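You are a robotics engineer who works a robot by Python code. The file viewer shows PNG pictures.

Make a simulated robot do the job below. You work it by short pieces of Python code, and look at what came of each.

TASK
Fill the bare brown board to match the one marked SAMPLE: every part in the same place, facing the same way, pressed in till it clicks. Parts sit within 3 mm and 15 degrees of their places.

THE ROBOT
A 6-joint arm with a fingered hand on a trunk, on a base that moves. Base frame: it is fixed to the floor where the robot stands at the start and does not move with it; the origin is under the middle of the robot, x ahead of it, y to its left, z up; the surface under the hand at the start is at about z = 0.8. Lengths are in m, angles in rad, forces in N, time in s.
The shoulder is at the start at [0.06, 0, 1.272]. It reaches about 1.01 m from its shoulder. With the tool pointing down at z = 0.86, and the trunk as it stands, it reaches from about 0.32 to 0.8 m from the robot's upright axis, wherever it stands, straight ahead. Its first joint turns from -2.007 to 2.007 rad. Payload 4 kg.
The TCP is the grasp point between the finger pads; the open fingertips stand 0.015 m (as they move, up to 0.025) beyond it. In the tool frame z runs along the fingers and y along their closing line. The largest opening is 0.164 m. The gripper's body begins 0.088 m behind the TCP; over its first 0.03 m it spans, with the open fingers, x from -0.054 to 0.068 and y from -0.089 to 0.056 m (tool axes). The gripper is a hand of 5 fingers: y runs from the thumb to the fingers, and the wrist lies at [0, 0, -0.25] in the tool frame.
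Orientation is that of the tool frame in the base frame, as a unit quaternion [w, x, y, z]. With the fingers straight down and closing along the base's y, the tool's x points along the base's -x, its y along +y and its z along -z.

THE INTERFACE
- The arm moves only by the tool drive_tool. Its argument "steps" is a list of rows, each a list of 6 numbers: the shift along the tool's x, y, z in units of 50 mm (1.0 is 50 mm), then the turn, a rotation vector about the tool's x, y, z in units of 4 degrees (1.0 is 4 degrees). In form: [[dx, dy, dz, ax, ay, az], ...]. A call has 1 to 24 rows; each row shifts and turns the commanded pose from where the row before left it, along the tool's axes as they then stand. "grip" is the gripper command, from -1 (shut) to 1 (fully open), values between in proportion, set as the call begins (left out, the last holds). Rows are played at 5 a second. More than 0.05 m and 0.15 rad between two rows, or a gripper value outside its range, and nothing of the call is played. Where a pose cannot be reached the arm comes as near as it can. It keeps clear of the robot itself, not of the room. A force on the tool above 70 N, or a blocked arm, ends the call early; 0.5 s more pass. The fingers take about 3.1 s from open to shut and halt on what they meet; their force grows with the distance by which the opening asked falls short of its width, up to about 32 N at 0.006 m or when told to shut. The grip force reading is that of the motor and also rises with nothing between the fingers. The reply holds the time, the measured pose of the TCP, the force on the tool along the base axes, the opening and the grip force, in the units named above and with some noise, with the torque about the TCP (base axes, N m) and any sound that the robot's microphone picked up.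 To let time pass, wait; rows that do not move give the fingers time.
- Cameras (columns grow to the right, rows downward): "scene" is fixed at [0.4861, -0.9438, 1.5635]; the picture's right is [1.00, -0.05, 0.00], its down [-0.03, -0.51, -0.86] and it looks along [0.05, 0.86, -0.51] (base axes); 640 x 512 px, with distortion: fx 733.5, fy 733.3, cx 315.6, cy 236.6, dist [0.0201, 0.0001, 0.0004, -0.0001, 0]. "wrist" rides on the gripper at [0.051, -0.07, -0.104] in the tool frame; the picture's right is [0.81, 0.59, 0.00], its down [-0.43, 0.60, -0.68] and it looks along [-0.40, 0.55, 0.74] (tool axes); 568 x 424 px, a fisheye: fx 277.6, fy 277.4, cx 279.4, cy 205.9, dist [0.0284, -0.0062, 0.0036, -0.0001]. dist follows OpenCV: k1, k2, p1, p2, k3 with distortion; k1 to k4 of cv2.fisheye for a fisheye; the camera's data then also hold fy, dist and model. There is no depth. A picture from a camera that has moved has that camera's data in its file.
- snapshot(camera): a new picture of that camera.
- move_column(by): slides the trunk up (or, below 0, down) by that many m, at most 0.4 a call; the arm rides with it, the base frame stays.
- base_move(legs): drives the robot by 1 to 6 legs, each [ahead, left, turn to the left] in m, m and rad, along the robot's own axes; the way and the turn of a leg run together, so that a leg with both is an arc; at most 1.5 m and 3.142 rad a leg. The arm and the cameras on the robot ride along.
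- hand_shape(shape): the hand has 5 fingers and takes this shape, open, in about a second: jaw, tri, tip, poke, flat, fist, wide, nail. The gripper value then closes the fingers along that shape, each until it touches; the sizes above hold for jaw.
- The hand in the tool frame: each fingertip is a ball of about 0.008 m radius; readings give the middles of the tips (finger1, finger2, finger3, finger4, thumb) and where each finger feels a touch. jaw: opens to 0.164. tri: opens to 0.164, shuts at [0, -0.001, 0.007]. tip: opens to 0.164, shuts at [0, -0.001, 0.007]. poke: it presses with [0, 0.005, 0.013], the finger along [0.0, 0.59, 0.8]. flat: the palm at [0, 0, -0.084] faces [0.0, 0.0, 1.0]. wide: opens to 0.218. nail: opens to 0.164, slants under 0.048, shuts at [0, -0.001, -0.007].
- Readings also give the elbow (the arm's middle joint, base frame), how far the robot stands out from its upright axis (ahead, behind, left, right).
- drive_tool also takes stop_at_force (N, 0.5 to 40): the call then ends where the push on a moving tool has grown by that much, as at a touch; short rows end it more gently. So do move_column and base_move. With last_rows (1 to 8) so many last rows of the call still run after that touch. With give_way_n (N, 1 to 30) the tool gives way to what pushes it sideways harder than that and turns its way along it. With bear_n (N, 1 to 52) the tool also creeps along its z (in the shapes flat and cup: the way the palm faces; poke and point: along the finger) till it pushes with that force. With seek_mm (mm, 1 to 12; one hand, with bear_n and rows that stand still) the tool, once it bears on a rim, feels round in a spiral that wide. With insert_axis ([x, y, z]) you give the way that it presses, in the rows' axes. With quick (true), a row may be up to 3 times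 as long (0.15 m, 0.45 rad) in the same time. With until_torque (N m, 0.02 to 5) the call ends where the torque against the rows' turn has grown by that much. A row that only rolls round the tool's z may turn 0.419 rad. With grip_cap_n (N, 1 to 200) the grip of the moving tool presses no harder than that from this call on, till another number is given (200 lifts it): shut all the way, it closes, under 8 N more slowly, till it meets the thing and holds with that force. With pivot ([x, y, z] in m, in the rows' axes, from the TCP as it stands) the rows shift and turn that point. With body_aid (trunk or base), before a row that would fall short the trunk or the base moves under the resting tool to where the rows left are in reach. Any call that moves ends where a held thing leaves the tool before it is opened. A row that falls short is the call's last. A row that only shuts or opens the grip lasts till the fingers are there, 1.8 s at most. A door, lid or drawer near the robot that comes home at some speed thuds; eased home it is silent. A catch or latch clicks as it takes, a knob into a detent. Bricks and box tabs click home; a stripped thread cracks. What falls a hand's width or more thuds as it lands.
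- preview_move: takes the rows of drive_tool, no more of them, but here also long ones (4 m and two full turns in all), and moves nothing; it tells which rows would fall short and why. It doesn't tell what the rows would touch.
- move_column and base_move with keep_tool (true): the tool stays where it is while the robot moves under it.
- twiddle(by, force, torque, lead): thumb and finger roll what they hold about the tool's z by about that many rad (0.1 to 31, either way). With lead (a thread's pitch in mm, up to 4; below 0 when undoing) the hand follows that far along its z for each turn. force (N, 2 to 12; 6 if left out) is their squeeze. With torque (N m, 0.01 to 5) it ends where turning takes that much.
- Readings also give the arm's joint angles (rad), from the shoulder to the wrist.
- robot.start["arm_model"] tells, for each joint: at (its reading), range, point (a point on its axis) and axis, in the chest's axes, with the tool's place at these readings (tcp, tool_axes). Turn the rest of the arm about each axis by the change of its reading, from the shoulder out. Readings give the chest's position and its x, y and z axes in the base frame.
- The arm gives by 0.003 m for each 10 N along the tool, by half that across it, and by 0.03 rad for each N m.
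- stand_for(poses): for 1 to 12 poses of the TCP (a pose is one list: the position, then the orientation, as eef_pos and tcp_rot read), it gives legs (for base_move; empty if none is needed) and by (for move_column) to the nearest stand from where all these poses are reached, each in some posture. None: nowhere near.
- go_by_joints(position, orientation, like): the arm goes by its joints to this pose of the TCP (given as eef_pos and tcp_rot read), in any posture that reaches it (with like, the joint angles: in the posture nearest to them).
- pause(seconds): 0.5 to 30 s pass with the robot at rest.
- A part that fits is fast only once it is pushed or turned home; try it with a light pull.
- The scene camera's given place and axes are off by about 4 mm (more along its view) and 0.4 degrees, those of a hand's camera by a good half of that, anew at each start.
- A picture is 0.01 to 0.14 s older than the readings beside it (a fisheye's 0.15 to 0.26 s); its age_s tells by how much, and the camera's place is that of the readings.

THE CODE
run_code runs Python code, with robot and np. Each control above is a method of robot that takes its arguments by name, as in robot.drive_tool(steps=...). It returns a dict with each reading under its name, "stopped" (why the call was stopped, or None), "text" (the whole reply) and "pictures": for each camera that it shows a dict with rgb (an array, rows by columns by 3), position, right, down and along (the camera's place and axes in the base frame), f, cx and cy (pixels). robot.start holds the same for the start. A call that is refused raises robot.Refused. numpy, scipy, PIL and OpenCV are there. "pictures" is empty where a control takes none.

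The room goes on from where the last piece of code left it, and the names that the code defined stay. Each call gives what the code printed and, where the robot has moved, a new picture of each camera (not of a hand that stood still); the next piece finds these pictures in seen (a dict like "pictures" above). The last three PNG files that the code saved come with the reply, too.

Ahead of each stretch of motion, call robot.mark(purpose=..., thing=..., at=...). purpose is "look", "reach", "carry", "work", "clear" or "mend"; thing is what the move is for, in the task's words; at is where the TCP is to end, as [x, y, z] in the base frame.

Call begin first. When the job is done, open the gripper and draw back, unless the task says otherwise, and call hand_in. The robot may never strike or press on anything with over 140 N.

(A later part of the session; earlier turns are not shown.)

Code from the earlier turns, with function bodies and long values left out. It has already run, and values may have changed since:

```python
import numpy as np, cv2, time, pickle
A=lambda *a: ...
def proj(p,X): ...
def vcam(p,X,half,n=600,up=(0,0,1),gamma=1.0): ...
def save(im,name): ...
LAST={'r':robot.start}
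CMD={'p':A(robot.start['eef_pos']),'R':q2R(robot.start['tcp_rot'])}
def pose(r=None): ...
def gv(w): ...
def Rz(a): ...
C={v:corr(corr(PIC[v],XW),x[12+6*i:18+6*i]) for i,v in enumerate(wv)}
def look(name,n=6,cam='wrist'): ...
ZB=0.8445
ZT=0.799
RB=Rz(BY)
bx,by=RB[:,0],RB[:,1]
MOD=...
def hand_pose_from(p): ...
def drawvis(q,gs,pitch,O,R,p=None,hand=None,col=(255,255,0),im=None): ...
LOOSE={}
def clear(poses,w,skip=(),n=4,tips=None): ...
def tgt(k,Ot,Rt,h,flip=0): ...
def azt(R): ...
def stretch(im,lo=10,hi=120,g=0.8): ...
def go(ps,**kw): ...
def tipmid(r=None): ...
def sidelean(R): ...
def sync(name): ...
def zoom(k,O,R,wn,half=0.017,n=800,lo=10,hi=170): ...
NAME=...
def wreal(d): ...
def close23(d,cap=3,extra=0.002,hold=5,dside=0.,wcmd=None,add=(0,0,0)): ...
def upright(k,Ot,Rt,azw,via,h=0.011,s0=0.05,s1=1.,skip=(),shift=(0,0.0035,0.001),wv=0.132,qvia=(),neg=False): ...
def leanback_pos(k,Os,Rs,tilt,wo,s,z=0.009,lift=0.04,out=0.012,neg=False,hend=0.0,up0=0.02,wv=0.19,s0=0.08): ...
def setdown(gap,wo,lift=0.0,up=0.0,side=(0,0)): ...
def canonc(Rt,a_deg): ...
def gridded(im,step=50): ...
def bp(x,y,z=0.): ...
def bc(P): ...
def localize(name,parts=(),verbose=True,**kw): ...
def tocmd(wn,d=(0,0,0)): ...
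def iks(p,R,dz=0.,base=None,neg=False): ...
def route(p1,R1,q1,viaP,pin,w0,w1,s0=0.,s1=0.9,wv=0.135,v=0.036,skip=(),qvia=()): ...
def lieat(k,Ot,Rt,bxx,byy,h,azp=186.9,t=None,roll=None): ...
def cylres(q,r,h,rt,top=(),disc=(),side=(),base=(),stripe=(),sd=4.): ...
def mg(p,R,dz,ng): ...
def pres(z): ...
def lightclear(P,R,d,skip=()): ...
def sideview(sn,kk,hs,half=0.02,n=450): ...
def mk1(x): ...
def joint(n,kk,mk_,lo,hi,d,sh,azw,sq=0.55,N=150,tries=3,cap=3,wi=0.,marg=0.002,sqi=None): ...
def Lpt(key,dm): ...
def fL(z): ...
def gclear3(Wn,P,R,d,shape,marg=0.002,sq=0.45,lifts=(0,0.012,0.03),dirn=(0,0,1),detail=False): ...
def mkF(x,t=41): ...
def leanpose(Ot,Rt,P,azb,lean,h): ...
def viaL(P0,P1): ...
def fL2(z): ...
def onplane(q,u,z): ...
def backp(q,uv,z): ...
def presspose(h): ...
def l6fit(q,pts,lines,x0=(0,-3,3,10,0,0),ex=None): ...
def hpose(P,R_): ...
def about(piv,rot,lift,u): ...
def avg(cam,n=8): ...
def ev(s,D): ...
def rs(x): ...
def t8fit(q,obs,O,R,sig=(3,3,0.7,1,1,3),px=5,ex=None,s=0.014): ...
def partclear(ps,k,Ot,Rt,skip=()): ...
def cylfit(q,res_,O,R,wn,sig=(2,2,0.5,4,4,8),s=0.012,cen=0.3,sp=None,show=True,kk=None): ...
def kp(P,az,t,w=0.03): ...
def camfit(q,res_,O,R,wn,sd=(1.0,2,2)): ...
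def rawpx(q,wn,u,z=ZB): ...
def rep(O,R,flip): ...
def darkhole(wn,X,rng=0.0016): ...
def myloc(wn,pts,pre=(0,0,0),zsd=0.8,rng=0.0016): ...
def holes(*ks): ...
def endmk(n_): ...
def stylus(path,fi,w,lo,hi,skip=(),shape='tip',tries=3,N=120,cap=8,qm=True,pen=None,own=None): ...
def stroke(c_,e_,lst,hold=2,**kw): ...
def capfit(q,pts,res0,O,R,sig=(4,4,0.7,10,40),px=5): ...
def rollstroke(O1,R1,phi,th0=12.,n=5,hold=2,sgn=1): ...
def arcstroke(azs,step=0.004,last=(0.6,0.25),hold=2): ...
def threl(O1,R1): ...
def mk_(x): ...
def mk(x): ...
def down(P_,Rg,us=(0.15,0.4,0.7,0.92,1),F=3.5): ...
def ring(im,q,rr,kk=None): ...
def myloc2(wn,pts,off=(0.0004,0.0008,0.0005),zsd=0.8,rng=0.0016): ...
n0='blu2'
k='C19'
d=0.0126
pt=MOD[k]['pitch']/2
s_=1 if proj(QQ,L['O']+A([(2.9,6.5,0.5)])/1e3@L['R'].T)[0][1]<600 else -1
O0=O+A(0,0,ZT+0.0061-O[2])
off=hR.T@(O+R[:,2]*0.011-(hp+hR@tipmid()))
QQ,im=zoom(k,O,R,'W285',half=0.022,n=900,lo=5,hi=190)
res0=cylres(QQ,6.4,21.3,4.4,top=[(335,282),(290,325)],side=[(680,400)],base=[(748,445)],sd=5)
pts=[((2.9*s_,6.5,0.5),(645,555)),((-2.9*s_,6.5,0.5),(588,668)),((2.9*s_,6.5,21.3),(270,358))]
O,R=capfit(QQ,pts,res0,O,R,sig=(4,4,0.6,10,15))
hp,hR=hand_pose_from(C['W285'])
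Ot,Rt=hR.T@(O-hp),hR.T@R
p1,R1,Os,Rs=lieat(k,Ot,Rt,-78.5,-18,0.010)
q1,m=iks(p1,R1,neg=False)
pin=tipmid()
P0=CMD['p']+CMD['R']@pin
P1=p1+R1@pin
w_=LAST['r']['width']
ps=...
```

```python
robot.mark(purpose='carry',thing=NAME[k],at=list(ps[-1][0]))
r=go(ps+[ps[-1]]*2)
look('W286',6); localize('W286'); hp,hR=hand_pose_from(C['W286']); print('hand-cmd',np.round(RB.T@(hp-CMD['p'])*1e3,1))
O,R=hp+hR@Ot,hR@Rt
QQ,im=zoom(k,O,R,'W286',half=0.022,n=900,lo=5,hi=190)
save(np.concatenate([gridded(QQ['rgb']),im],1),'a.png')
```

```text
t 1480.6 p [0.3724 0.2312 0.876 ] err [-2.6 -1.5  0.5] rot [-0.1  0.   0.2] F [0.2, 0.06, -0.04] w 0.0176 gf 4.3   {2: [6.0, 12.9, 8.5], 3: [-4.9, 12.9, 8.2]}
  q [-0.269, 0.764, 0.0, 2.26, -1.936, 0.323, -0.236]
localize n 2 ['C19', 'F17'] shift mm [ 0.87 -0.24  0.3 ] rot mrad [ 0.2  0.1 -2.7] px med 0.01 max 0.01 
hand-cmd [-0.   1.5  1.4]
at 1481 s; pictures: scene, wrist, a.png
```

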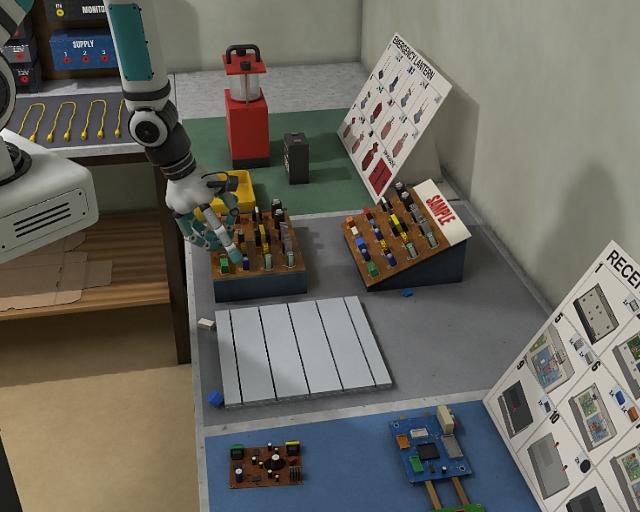

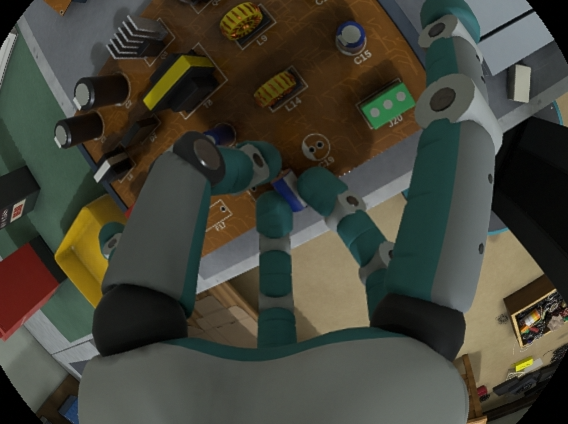

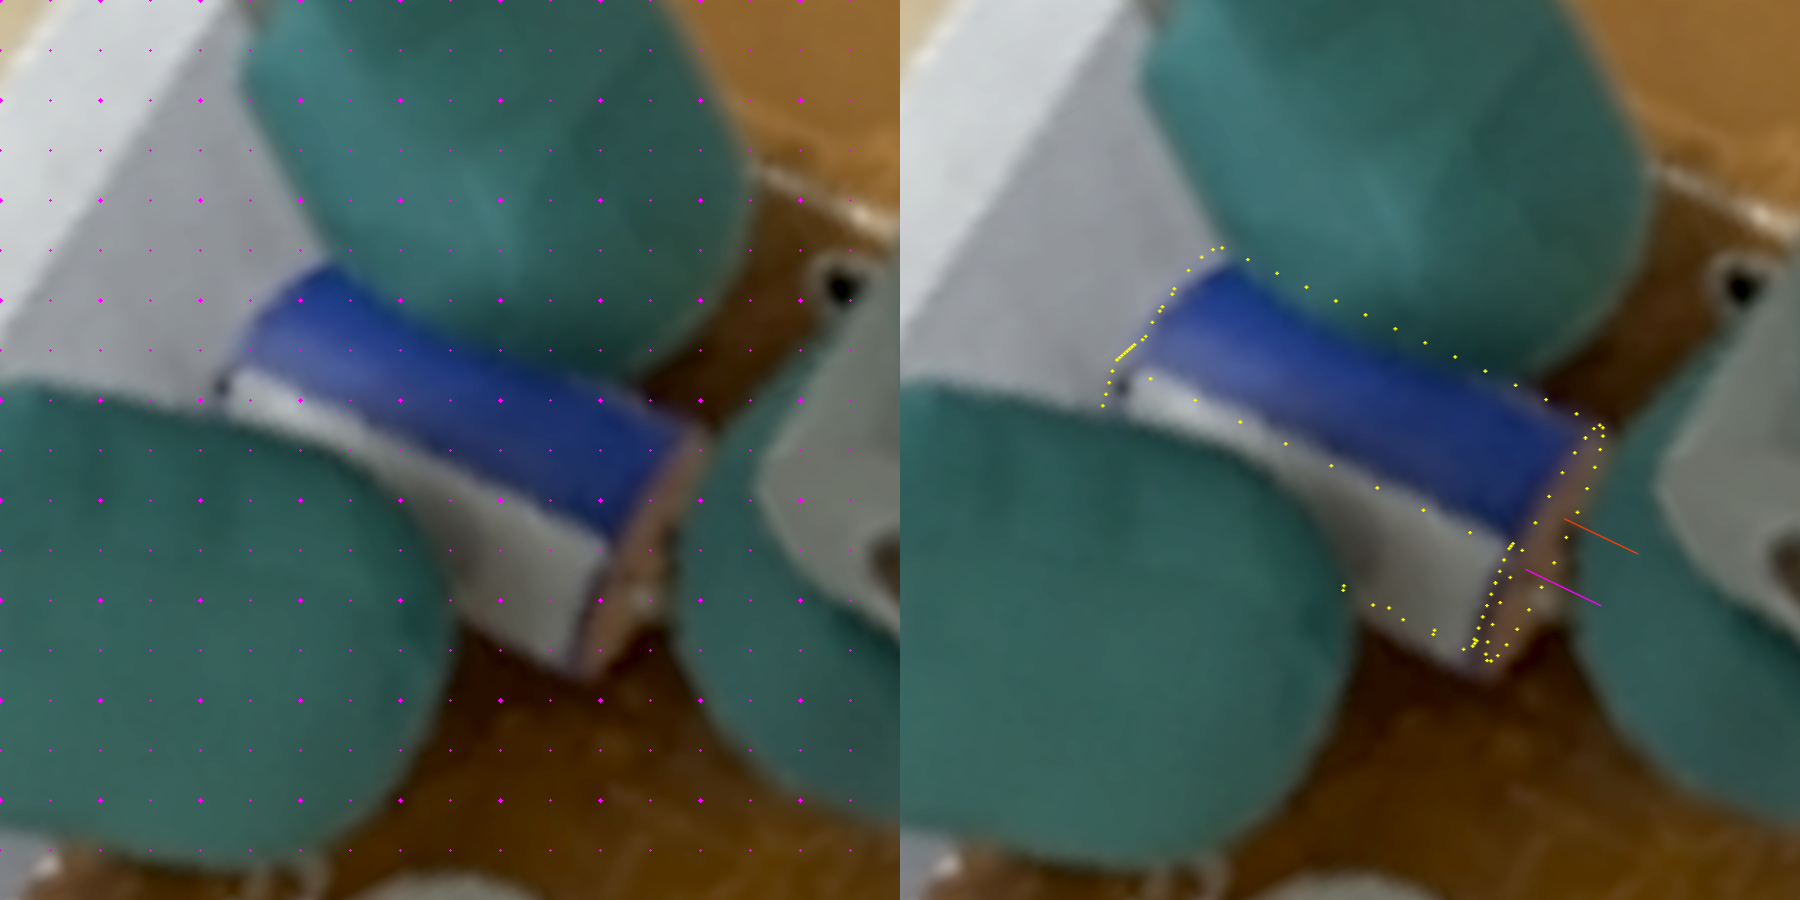

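```python
import types
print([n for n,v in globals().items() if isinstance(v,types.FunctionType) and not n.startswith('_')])
print(np.round(bc(O),1),np.round(R,2))
```

```text
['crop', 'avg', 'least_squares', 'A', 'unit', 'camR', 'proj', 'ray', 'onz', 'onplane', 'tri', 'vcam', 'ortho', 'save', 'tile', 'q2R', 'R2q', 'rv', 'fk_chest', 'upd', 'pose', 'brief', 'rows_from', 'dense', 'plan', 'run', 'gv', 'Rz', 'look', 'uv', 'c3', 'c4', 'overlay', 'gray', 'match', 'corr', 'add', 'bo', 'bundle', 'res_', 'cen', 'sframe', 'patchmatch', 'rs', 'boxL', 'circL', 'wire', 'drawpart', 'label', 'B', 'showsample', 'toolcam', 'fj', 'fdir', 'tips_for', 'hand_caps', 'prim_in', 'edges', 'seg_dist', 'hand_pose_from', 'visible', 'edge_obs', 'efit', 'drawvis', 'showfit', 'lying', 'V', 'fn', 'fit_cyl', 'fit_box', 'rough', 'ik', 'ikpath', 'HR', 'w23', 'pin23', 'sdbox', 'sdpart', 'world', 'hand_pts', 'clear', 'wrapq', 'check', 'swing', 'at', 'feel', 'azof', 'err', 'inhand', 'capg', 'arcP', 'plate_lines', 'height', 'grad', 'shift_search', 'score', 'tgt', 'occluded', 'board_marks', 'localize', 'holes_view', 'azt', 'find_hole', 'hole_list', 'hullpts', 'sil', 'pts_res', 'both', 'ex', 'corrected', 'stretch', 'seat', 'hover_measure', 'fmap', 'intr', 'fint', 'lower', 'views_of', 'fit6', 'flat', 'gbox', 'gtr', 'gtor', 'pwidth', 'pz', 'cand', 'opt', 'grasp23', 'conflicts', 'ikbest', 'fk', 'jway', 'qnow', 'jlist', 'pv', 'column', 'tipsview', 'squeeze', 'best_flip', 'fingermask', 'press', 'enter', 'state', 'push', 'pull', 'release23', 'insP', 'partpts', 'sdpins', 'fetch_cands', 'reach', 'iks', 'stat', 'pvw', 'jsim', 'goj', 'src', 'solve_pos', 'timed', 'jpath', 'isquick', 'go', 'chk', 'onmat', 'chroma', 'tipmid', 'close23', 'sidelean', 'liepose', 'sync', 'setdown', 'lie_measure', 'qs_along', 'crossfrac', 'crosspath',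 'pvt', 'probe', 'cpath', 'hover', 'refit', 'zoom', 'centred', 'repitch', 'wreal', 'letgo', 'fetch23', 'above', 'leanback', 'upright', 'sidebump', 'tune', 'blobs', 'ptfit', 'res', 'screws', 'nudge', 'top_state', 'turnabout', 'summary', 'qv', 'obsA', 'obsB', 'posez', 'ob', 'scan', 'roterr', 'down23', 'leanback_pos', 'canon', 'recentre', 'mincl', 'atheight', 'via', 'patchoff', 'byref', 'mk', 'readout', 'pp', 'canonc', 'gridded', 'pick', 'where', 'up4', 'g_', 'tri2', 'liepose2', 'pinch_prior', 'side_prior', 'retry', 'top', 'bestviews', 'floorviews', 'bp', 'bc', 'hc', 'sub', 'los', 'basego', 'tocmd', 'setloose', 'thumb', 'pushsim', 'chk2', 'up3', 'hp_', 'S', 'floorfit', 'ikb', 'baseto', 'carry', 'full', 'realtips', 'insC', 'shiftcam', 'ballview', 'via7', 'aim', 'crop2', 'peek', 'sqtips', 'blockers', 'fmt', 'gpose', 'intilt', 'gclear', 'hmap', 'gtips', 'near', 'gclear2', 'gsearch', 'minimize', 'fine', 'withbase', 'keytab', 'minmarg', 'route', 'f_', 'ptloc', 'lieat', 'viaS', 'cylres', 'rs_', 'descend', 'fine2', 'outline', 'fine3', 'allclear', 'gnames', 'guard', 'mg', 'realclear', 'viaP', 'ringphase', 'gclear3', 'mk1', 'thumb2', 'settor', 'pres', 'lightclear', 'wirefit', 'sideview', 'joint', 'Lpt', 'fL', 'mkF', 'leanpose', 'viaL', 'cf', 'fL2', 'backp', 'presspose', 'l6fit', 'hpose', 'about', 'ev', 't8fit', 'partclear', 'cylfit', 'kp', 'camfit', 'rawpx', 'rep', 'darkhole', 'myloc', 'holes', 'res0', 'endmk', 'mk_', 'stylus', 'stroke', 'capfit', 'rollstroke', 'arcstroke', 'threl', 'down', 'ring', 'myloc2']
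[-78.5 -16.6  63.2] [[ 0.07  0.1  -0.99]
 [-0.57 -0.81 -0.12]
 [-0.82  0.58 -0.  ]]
at 1481 s; pictures: none, as the robot has not moved
```

```python
robot.mark(purpose='carry',thing=NAME[k],at=list(CMD['p']-A(0,0,0.0112)))
wo=wreal(d+0.006)
r=setdown(0.0112,wo,lift=0.0005,side=(0,-1.2))
look('W287',6); hp,hR=myloc2('W287',holes('C19','F17'),off=(0,0.001,0.0012))
Os=O+A(0,0,ZB+0.0063-O[2])-by*0.0012; Rs=R.copy()
QQ,im=zoom(k,Os,Rs,'W287',half=0.022,n=900,lo=5,hi=190)
save(np.concatenate([gridded(QQ['rgb']),im],1),'a.png')
```

```text
t 1481.7 p [0.3733 0.2305 0.8652] err [-1.8 -1.   0.7] rot [-0.1  0.   0.2] F [0.4, 0.3, 0.1] w 0.0176 gf 3.1   {2: [5.7, 12.7, 8.1], 3: [-6.2, 12.2, 8.4]}
t 1483.0 p [0.382  0.2305 0.8692] err [-2.1 -1.5  0.7] rot [-0.1  0.   0.2] F [0.0, -0.5, -0.7] w 0.0375 gf 0.0   
  tips [[16.1, 22.6, 7.1], [-16.1, 21.6, 7.0], [0.4, -26.6, 6.8]]
   hole contrast 1.00 off 0.4;   hole contrast 0.99 off 0.4;   hole contrast 0.94 off 0.5;   hole contrast 0.78 off 0.6;
camera shift [ 0.15 -0.1  -0.55] res [-0.07 -0.02 -0.16 -0.11  0.08 -0.04  0.25  0.16]
hand-cmd [0.1 0.9 0.7]
at 1483 s; pictures: scene, wrist, a.png
```

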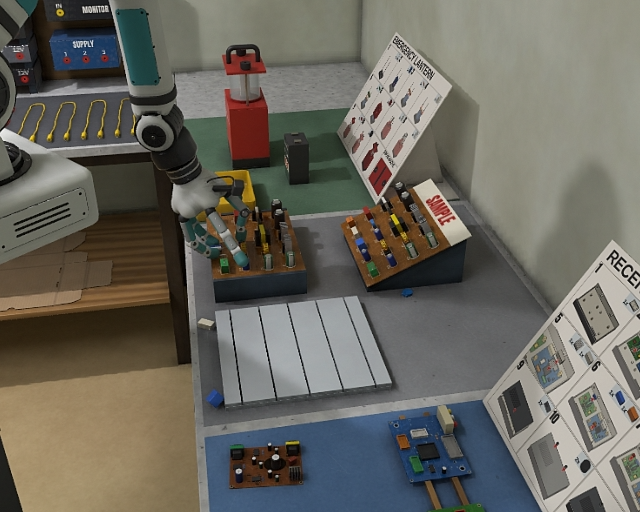

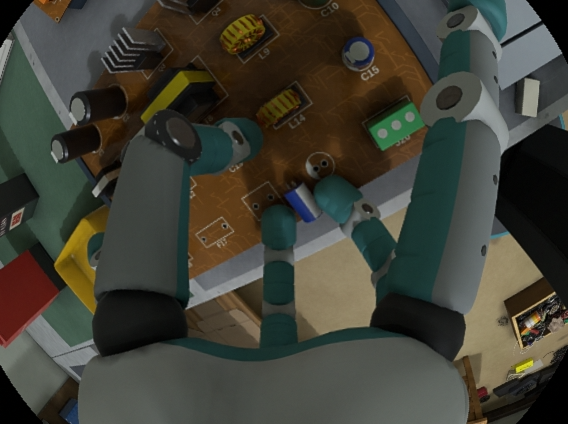

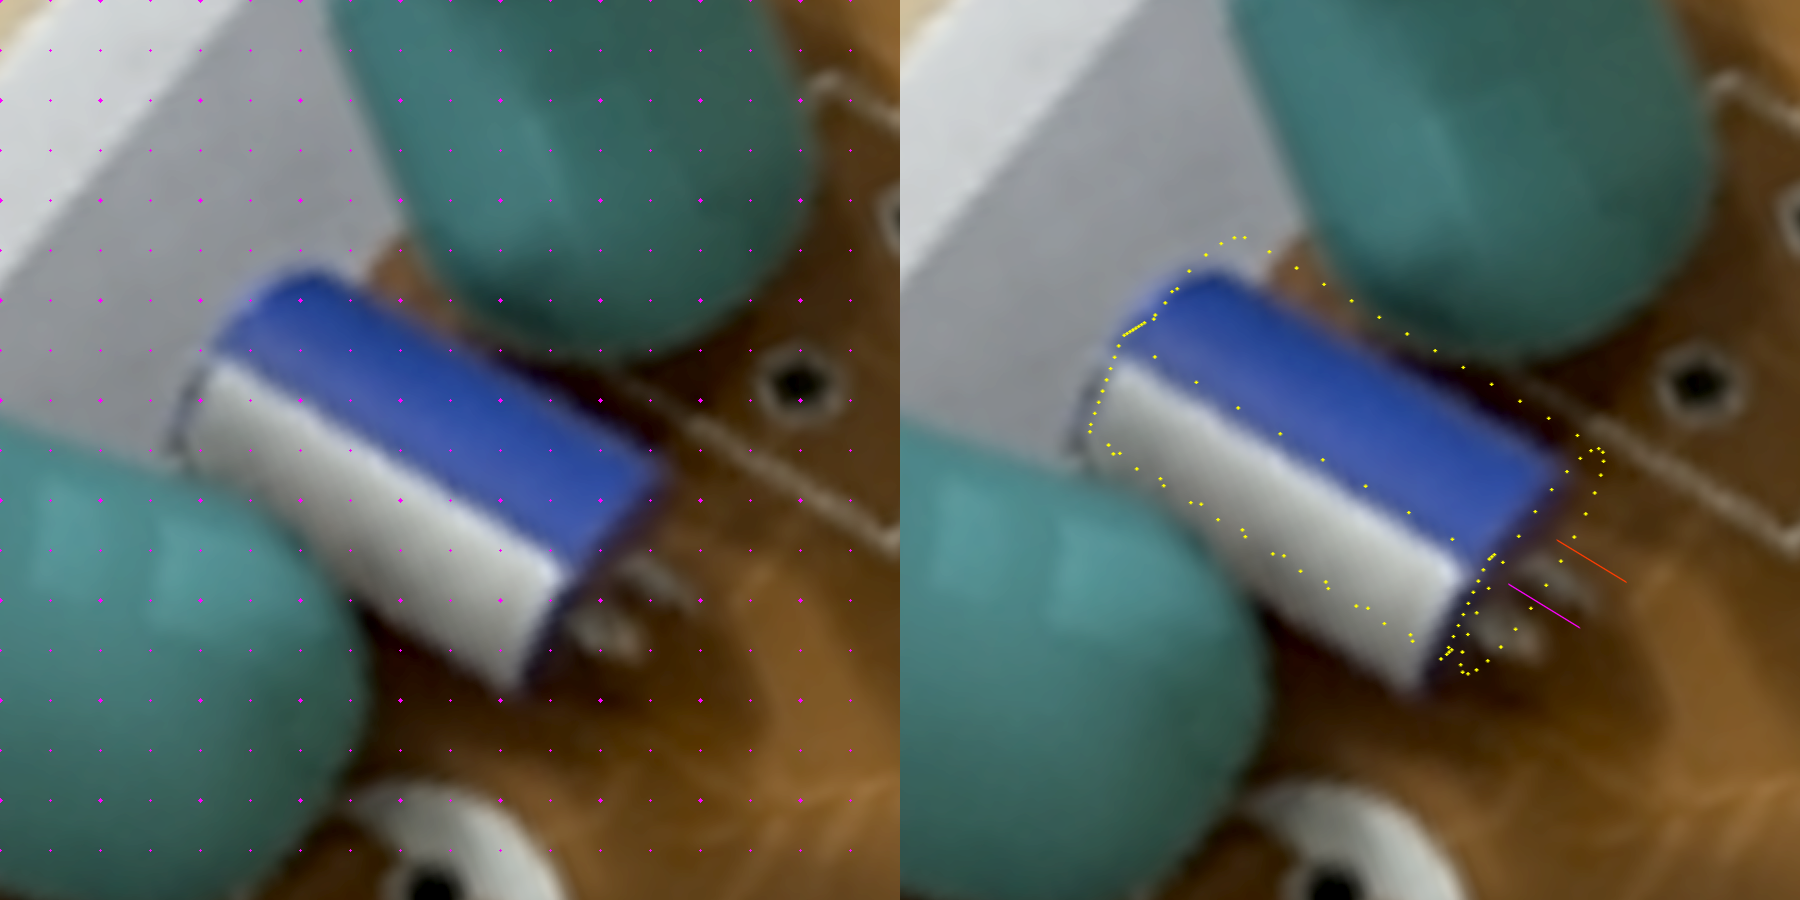

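```python
res0=cylres(QQ,6.4,21.3,4.4,top=[(270,285),(228,330)],side=[(400,318),(620,440)],base=[(672,472)],sd=5)
pts=[((0,-pt,-4),(692,606)),((0,pt,-4),(640,656)),((2.9*s_,6.5,0.5),(568,578)),((-2.9*s_,6.5,0.5),(512,690)),((2.9*s_,6.5,21.3),(212,360))]
Os,Rs=capfit(QQ,pts,res0,Os,Rs,sig=(4,4,0.2,10,15))
print(np.round(bc(Os),1))
look('W288',6); C['W288'].update({kk:C['W287'][kk] for kk in ('position','right','down','along')})
q_=vcam(C['W288'],Os+Rs[:,2]*0.0106,0.022,700); q_['rgb']=stretch(q_['rgb'],5,190,0.75)
save(drawvis(q_,MOD[k]['g'],MOD[k]['pitch'],Os,Rs),'a.png')
wo=wreal(d+0.0065); print(wo)
ps,Pp,ok=leanback_pos(k,Os,Rs,-56,wo,0.0172,z=0.0083,lift=0.055,hend=0.012,up0=0.028,wv=0.19,s0=0.12,neg=False)
print(np.round(bc(Pp),1))
```

```text
moved [-0.3 -2.  -0.1 -0.1  3.9] res [ 0.8  1.6  2.3 -0.4 -1.3  0.7  0.7 -2.  -3.2 -0.9 -0.1 -0.7 -0.7 -1.1  0.7]
centre [-89.1 -19.8  51.7] az -172.9 stripe elev 39.0 (from the left of the top direction)
[-78.8 -19.8  51.7]
0.03895066349098332
  q [-0.68  1.13  0.    2.21 -1.92  1.03 -2.92] 0.08 from [-0.24  0.8   0.    2.23 -1.98  0.32 -0.21]
21 rows, max 20 mm 0.18 rad clear [(2.7, 'st', 'f2.0', 0), (4.1, 'board', 'f2.n', 0), (6.7, 'bL14', 'th.n', 0), (13.1, 'table', 'th.1', 20), (15.8, 'bC13', 'th.0', 0)]
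  mid [(13.8, 'st', 'f3.0', 15), (19.0, 'table', 'f4.0', 15), (21.0, 'board', 'th.n', 15)]
   every row is in reach
[-96.  -19.8  53.8]
at 1483 s; pictures: scene, wrist, a.png
```

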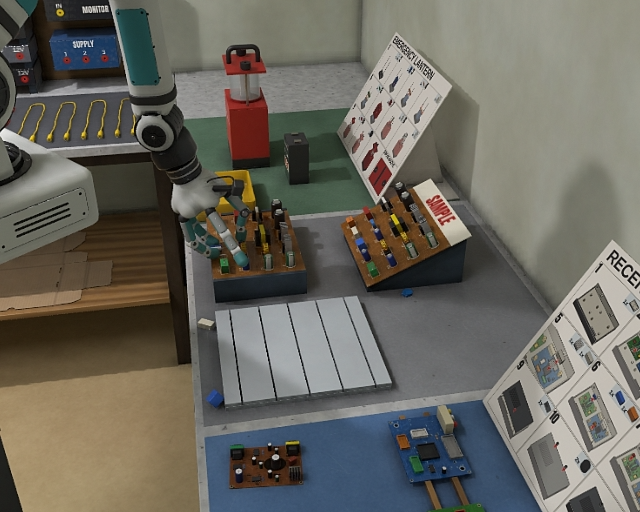

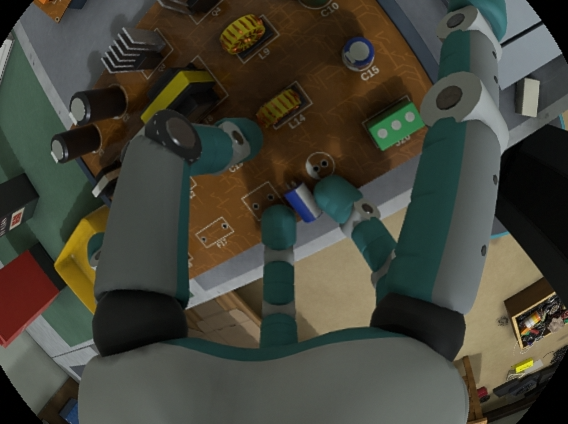

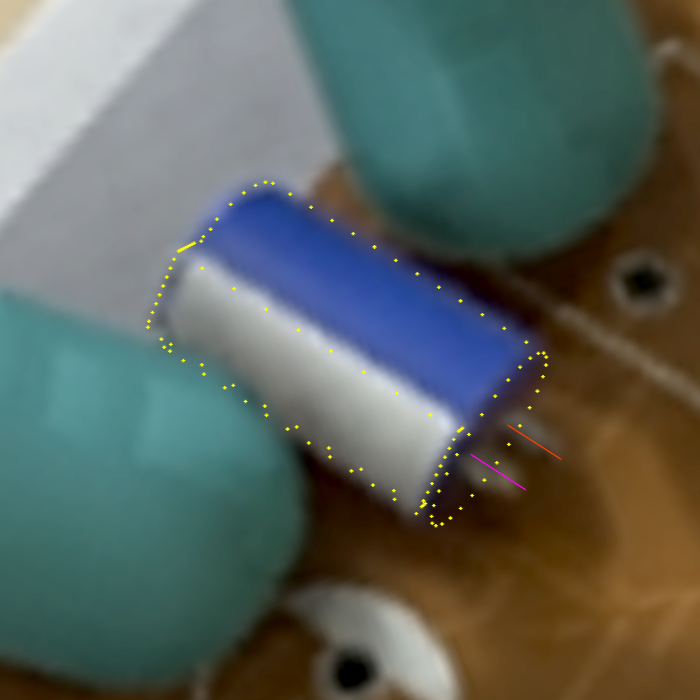

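```python
robot.mark(purpose='reach',thing=NAME[k],at=list(ps[-1][0]))
r=go(ps+[ps[-1]]*2,grip=gv(wo))
look('W289',8); tocmd('W289',d=(0,-0.0005,-0.001))
QQ,im=zoom(k,Os,Rs,'W289',half=0.02,n=900,lo=5,hi=200)
save(np.concatenate([gridded(QQ['rgb']),im],1),'a.png')
look('S138',10,'scene')
q2=vcam(C['S138'],Os+Rs[:,2]*0.01,0.035,800); q2['rgb']=stretch(q2['rgb'],5,190,0.75)
im=drawvis(q2,MOD[k]['g'],MOD[k]['pitch'],Os,Rs)
hp,hR=hand_pose_from(C['W289'])
for X in hp+A(LAST['r']['fingertips'])[[1,2,4]]@hR.T:
    u=proj(q2,X[None])[0]; cv2.circle(im,(int(u[0]),int(u[1])),int(0.008/0.035*400),(0,255,255),1)
save(np.concatenate([q2['rgb'],im],1),'b.png')
```

```text
t 1487.8 p [0.3402 0.2269 0.8507] err [-1.5 -1.6  0.4] rot [-0.3  0.4 -0. ] F [0.02, 0.03, -0.08] w 0.0377 gf 0.0   
  q [-0.681, 1.121, 0.0, 2.215, -1.916, 1.026, -2.923]
moved [ 1.8 -0.8 -0.7] [ 0.  -0.5 -1. ]
at 1488 s; pictures: scene, wrist, a.png, b.png
```

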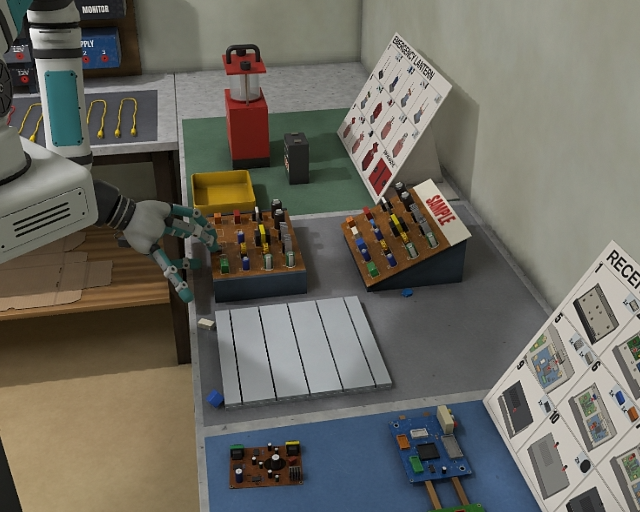

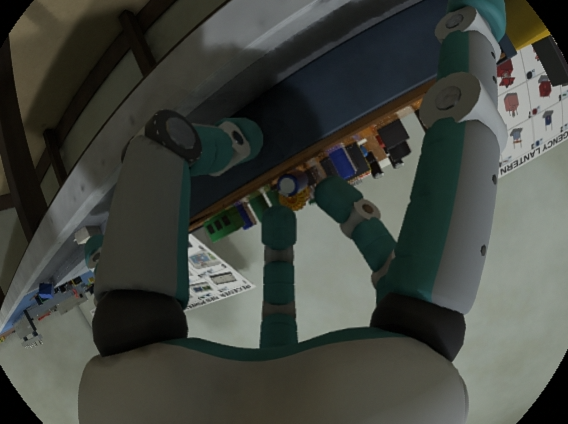

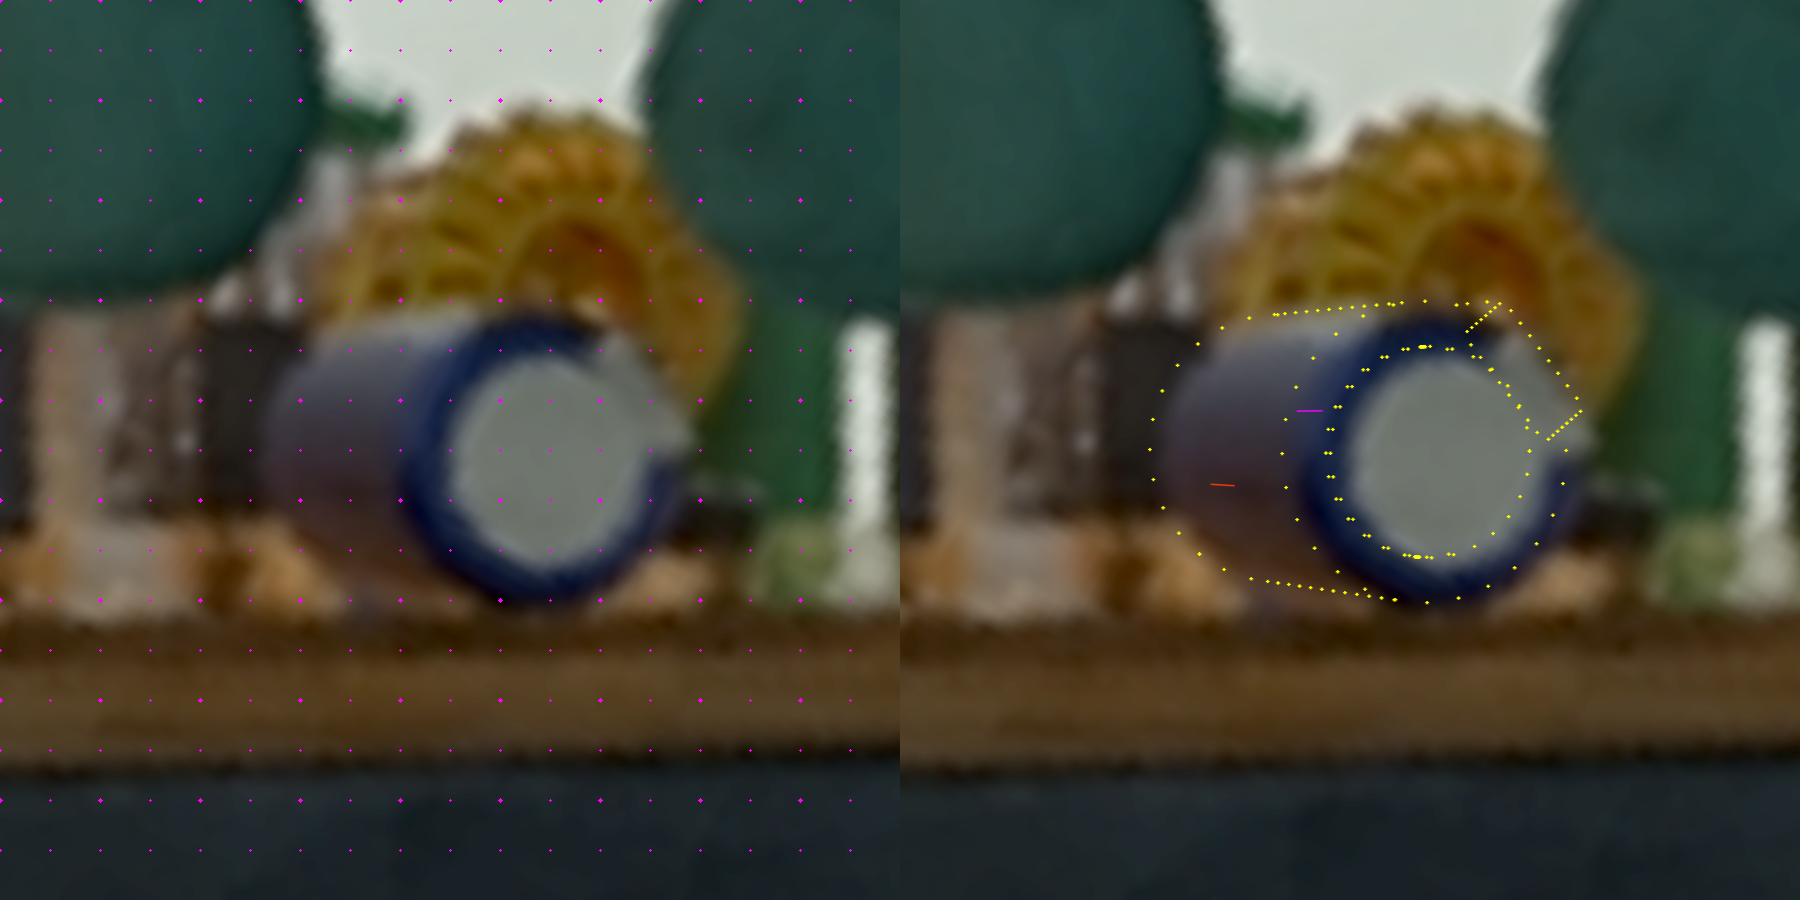

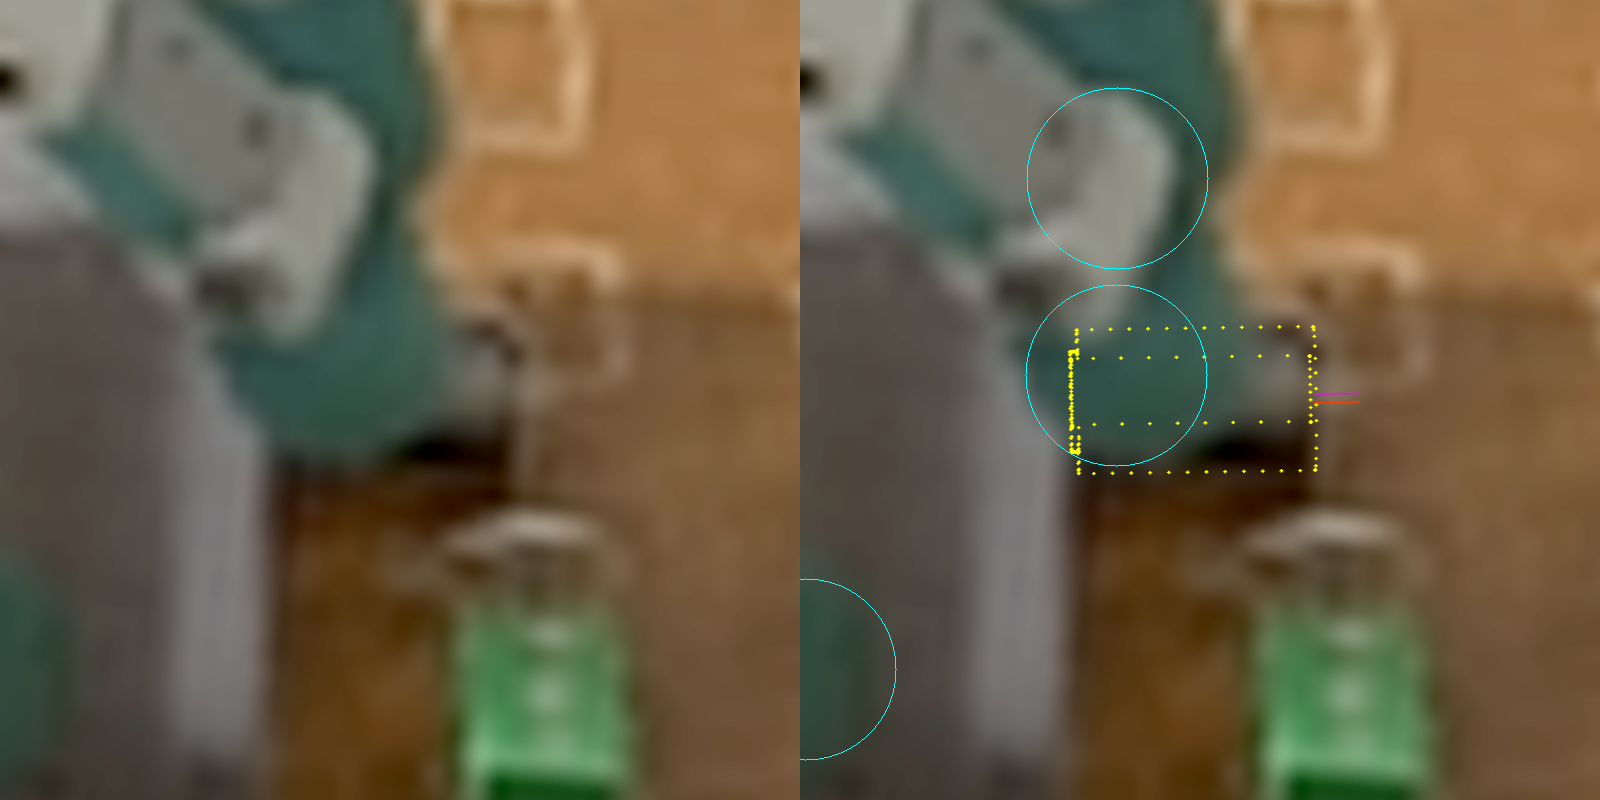

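```python
res_=cylres(QQ,6.3,21.3,4.4,top=[(402,470),(435,370),(530,314),(440,565),(535,608),(660,540)],disc=[(447,460),(540,356),(545,568),(475,390),(470,530),(630,515)],base=[(262,450),(295,365)])
hp,hR=camfit(QQ,res_,Os,Rs,'W289',sd=(0.7,2,2))
print(np.round(proj(QQ,Os+A([(2.9,6.5,21.3),(-2.9,6.5,21.3)])/1e3@Rs.T)))
Rs=Rs@Rz(-5 if True else 0)
QQ2,im=zoom(k,Os,Rs,'W289',half=0.02,n=800,lo=5,hi=200); save(im,'a.png')
Rt=canonc(hR.T@Rs,56); w_=0.0236; tm=A(0,0.0138,0.006)
for s in (0.013,0.015,0.017,0.019):
    Ot=tm-Rt[:,2]*s; p_,R_=tgt(k,Ot,Rt,-0.0005,0); print(s,np.round(azt(R_),1),mg(p_,R_,0,False),clear([(p_,R_)],0.02,n=4))
```

```text
part seen off by [ 0.11 -0.79 -0.41] res [-0.6 -1.3 -0.7 -0.4 -0.9 -0.2  0.1  0.   0.3 -0.2  0.2 -0.4  0.8  0.9]
hand-cmd (board) [-0.2  0.3 -0.6]
[[684. 408.]
 [603. 300.]]
0.013 [153.2  34. ] 0.47(q3) [(2.8, 'board', 'f2.n', 0), (5.4, 'bL14', 'th.n', 0), (17.0, 'bJ20', 'f2.0', 0), (21.9, 'bC2', 'f4.0', 0)]
0.015 [153.2  34. ] 0.47(q3) [(4.8, 'board', 'f2.n', 0), (6.0, 'bL14', 'th.n', 0), (17.0, 'bJ20', 'f2.0', 0), (23.3, 'bC2', 'f4.0', 0)]
0.017 [153.2  34. ] 0.46(q3) [(6.8, 'board', 'f2.n', 0), (6.9, 'bL14', 'th.n', 0), (17.0, 'bJ20', 'f2.0', 0), (24.8, 'bC2', 'f4.0', 0)]
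0.019 [153.2  34. ] 0.46(q3) [(8.0, 'bL14', 'th.n', 0), (8.8, 'board', 'f2.n', 0), (17.1, 'bJ20', 'f2.0', 0), (26.0, 'bC15', 'th.n', 0)]
at 1488 s; pictures: a.png
```

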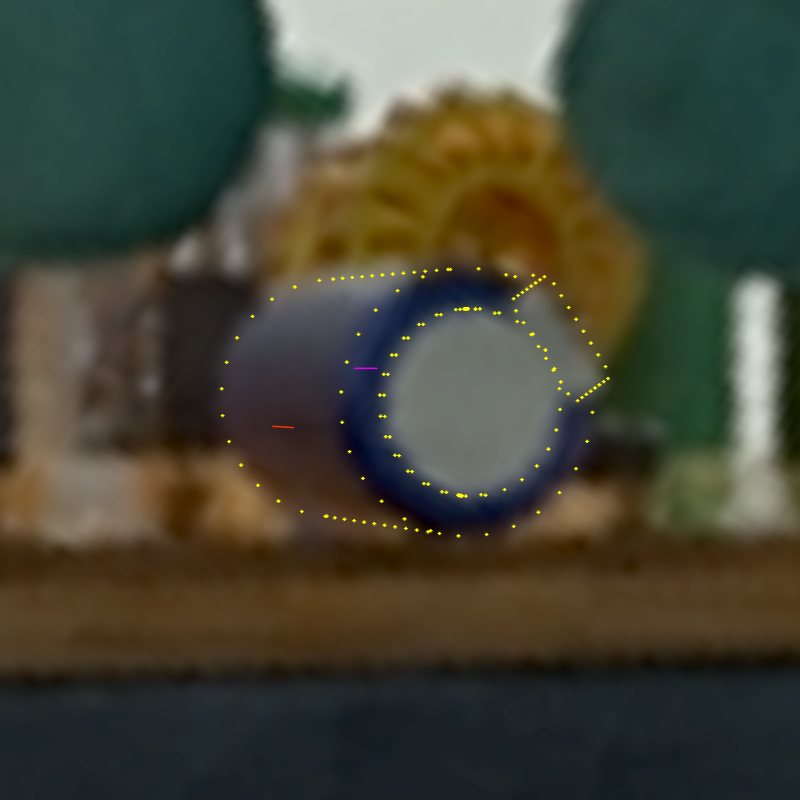

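```python
sync('W289')
Pp=Os+Rs[:,2]*0.017; Pp[2]=ZB+0.0080
robot.mark(purpose='reach',thing=NAME[k],at=list(Pp-CMD['R']@tipmid()))
r=down(Pp,CMD['R'],us=(0.25,0.55,0.85,1),F=4)
look('W290',6); tocmd('W290')
QQ,im=zoom(k,Os,Rs,'W290',half=0.024,n=900,lo=5,hi=200)
save(np.concatenate([gridded(QQ['rgb']),im],1),'a.png')
print(np.round(bc(CMD['p']+CMD['R']@tipmid()),1))
```

```text
t 1489.2 p [0.3396 0.2282 0.8402] err [-2.3 -0.6  2.4] rot [-0.3  0.4 -0. ] F [0.11, 0.28, 0.31] w 0.0377 gf 0.0   
None None
moved [ 1.8  0.8 -0.4] [ 0. -0.  0.]
[-95.8 -19.8  53.5]
at 1489 s; pictures: scene, wrist, a.png
```

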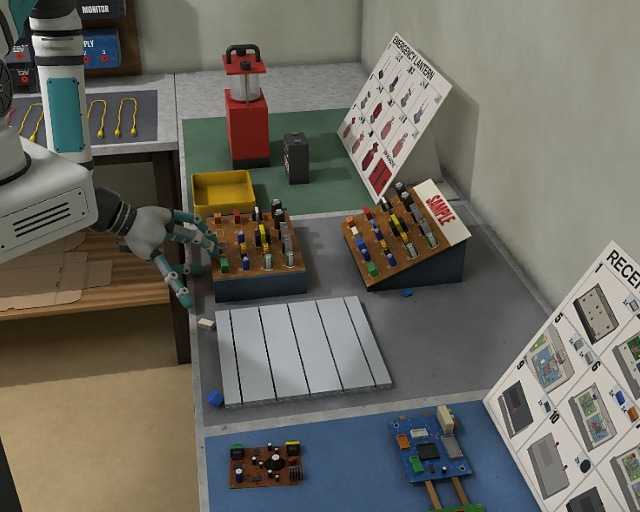

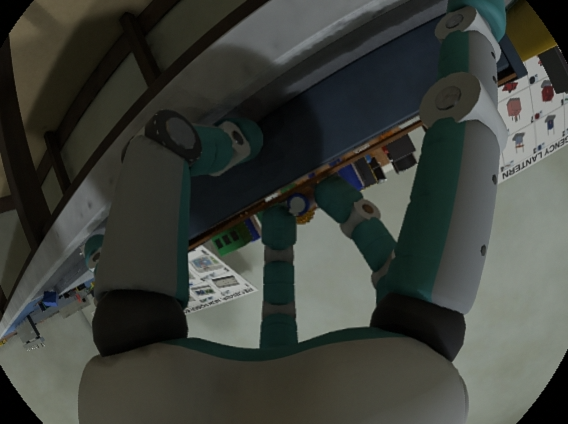

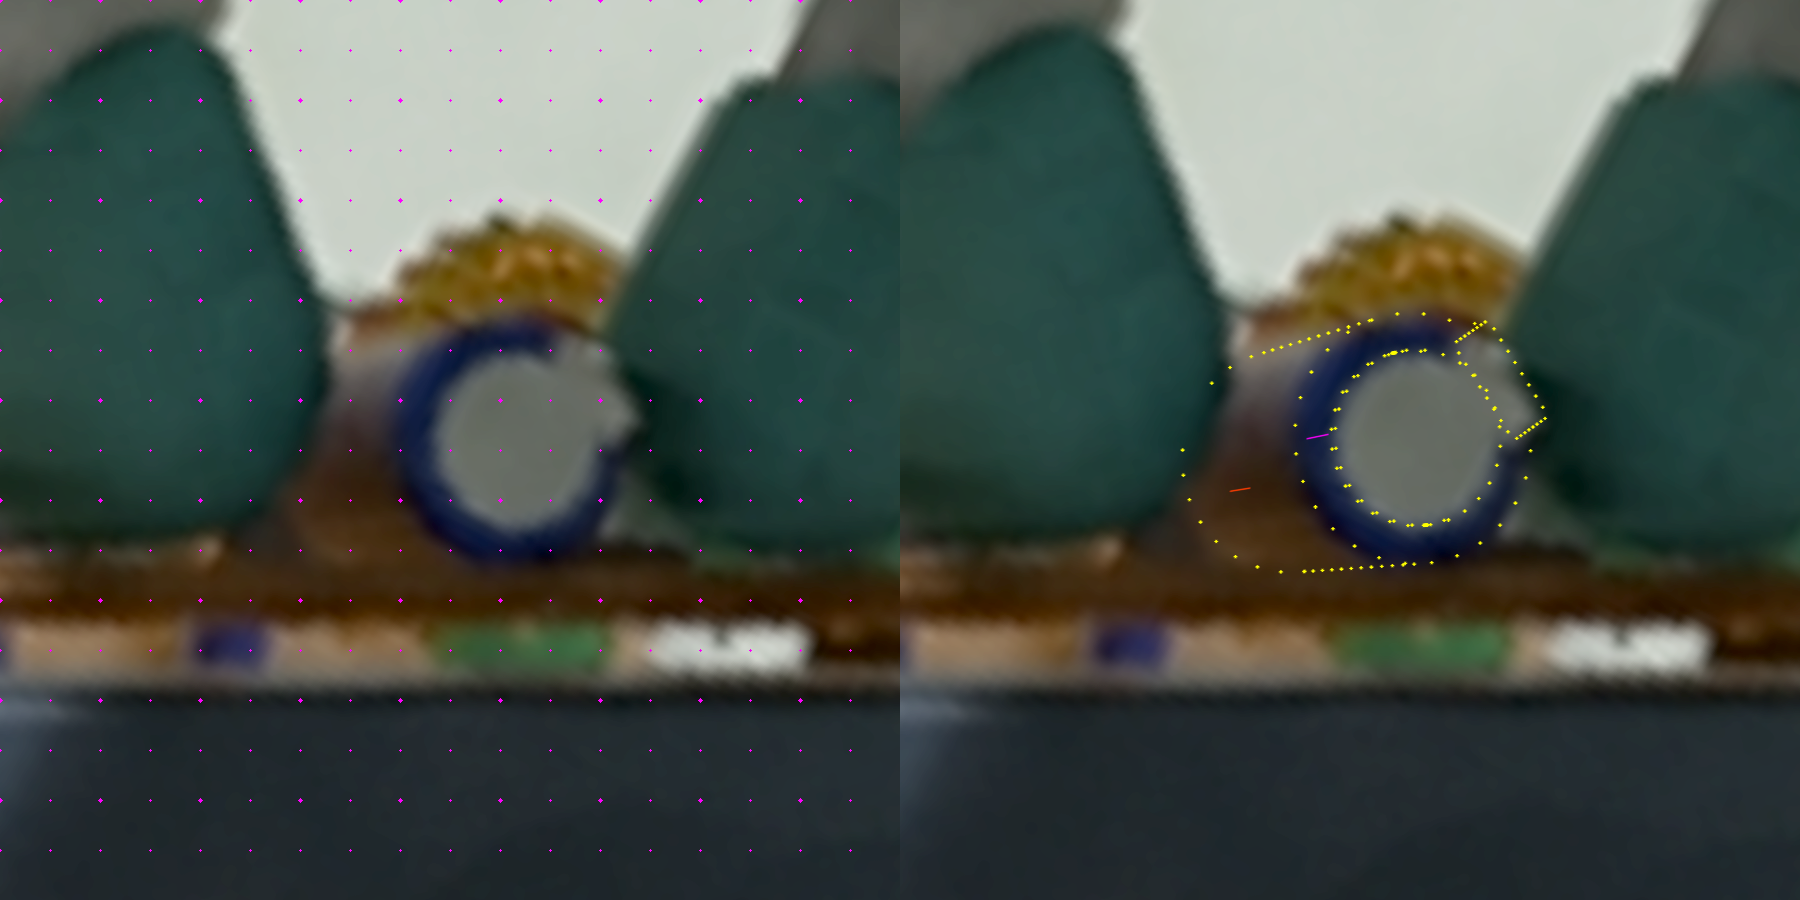

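```python
r=close23(d,3.5,extra=0.0025,add=(0,0,-0.0002))
look('W291',6); tocmd('W291',d=(0,0,0.0006))
QQ,im=zoom(k,Os,Rs,'W291',half=0.024,n=900,lo=5,hi=200)
save(np.concatenate([gridded(QQ['rgb']),im],1),'a.png')
hp,hR=hand_pose_from(C['W291'])
s=((hp+hR@tipmid())-Os)@Rs[:,2]; print('s',s, 'tips',np.round((hp+A(LAST['r']['fingertips'])[[1,2]]@hR.T-Os)@Rs*1e3,1).tolist())
Rt=canonc(hR.T@Rs,56); Ot=hR.T@(Os-hp)-Rt[:,2]*(-0.0015)
ps,flip,Ot2,ok=upright(k,Ot,Rt,150.,lambda P0,P1:[(0.15,P0+A(0,0,0.022)),(0.5,0.55*P0+0.45*P1+A(0,0,0.034)-bx*0.008),(0.85,P1+A(0,0,0.014)-bx*0.002)],shift=(0,0,0),wv=0.19,neg=False,s0=0.1)
print(len(ps),ok,partclear(ps,k,Ot,Rt))
```

```text
t 1491.1 p [0.3424 0.2289 0.8455] err [-3.3 -0.4  2.2] rot [-0.1  0.1 -0. ] F [0.9, -0.6, 2.7] w 0.0201 gf 3.3   {2: [8.6, 12.6, 9.7], 3: [-10.4, 12.1, 12.5]}
  tips [[13.2, 14.9, 7.4], [-12.5, 14.9, 7.6], [-0.3, -13.9, 4.6]]
moved [ 1.1 -0.3  0.1] [0.  0.  0.6]
s 0.01681483074990773 tips [[-8.7, -10.5, 16.9], [5.8, 10.8, 16.8]]
flip 0 [153.  34.] side 0.0 [-0.38  0.85  0.    2.12 -1.26  0.63 -0.31] 0.45
22 rows, max 13 mm 0.18 rad clear [(2.2, 'board', 'f4.0', 14), (7.4, 'bJ16', 'f4.0', 15), (9.3, 'table', 'f4.0', 4)]
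  at the end [(6.8, 'board', 'f2.n', 0), (8.3, 'bL14', 'th.n', 0), (11.0, 'bT8', 'f4.0', 0)]
  part clear [(7.0, 'board'), (26.0, 'bJ20'), (27.2, 'bL14')]
   every row is in reach
22 True [(3.6, 'board', 0), (26.0, 'bJ20', 19), (27.2, 'bL14', 21), (35.7, 'bC13', 0), (48.5, 'bC15', 18)]
at 1495 s; pictures: scene, wrist, a.png
```

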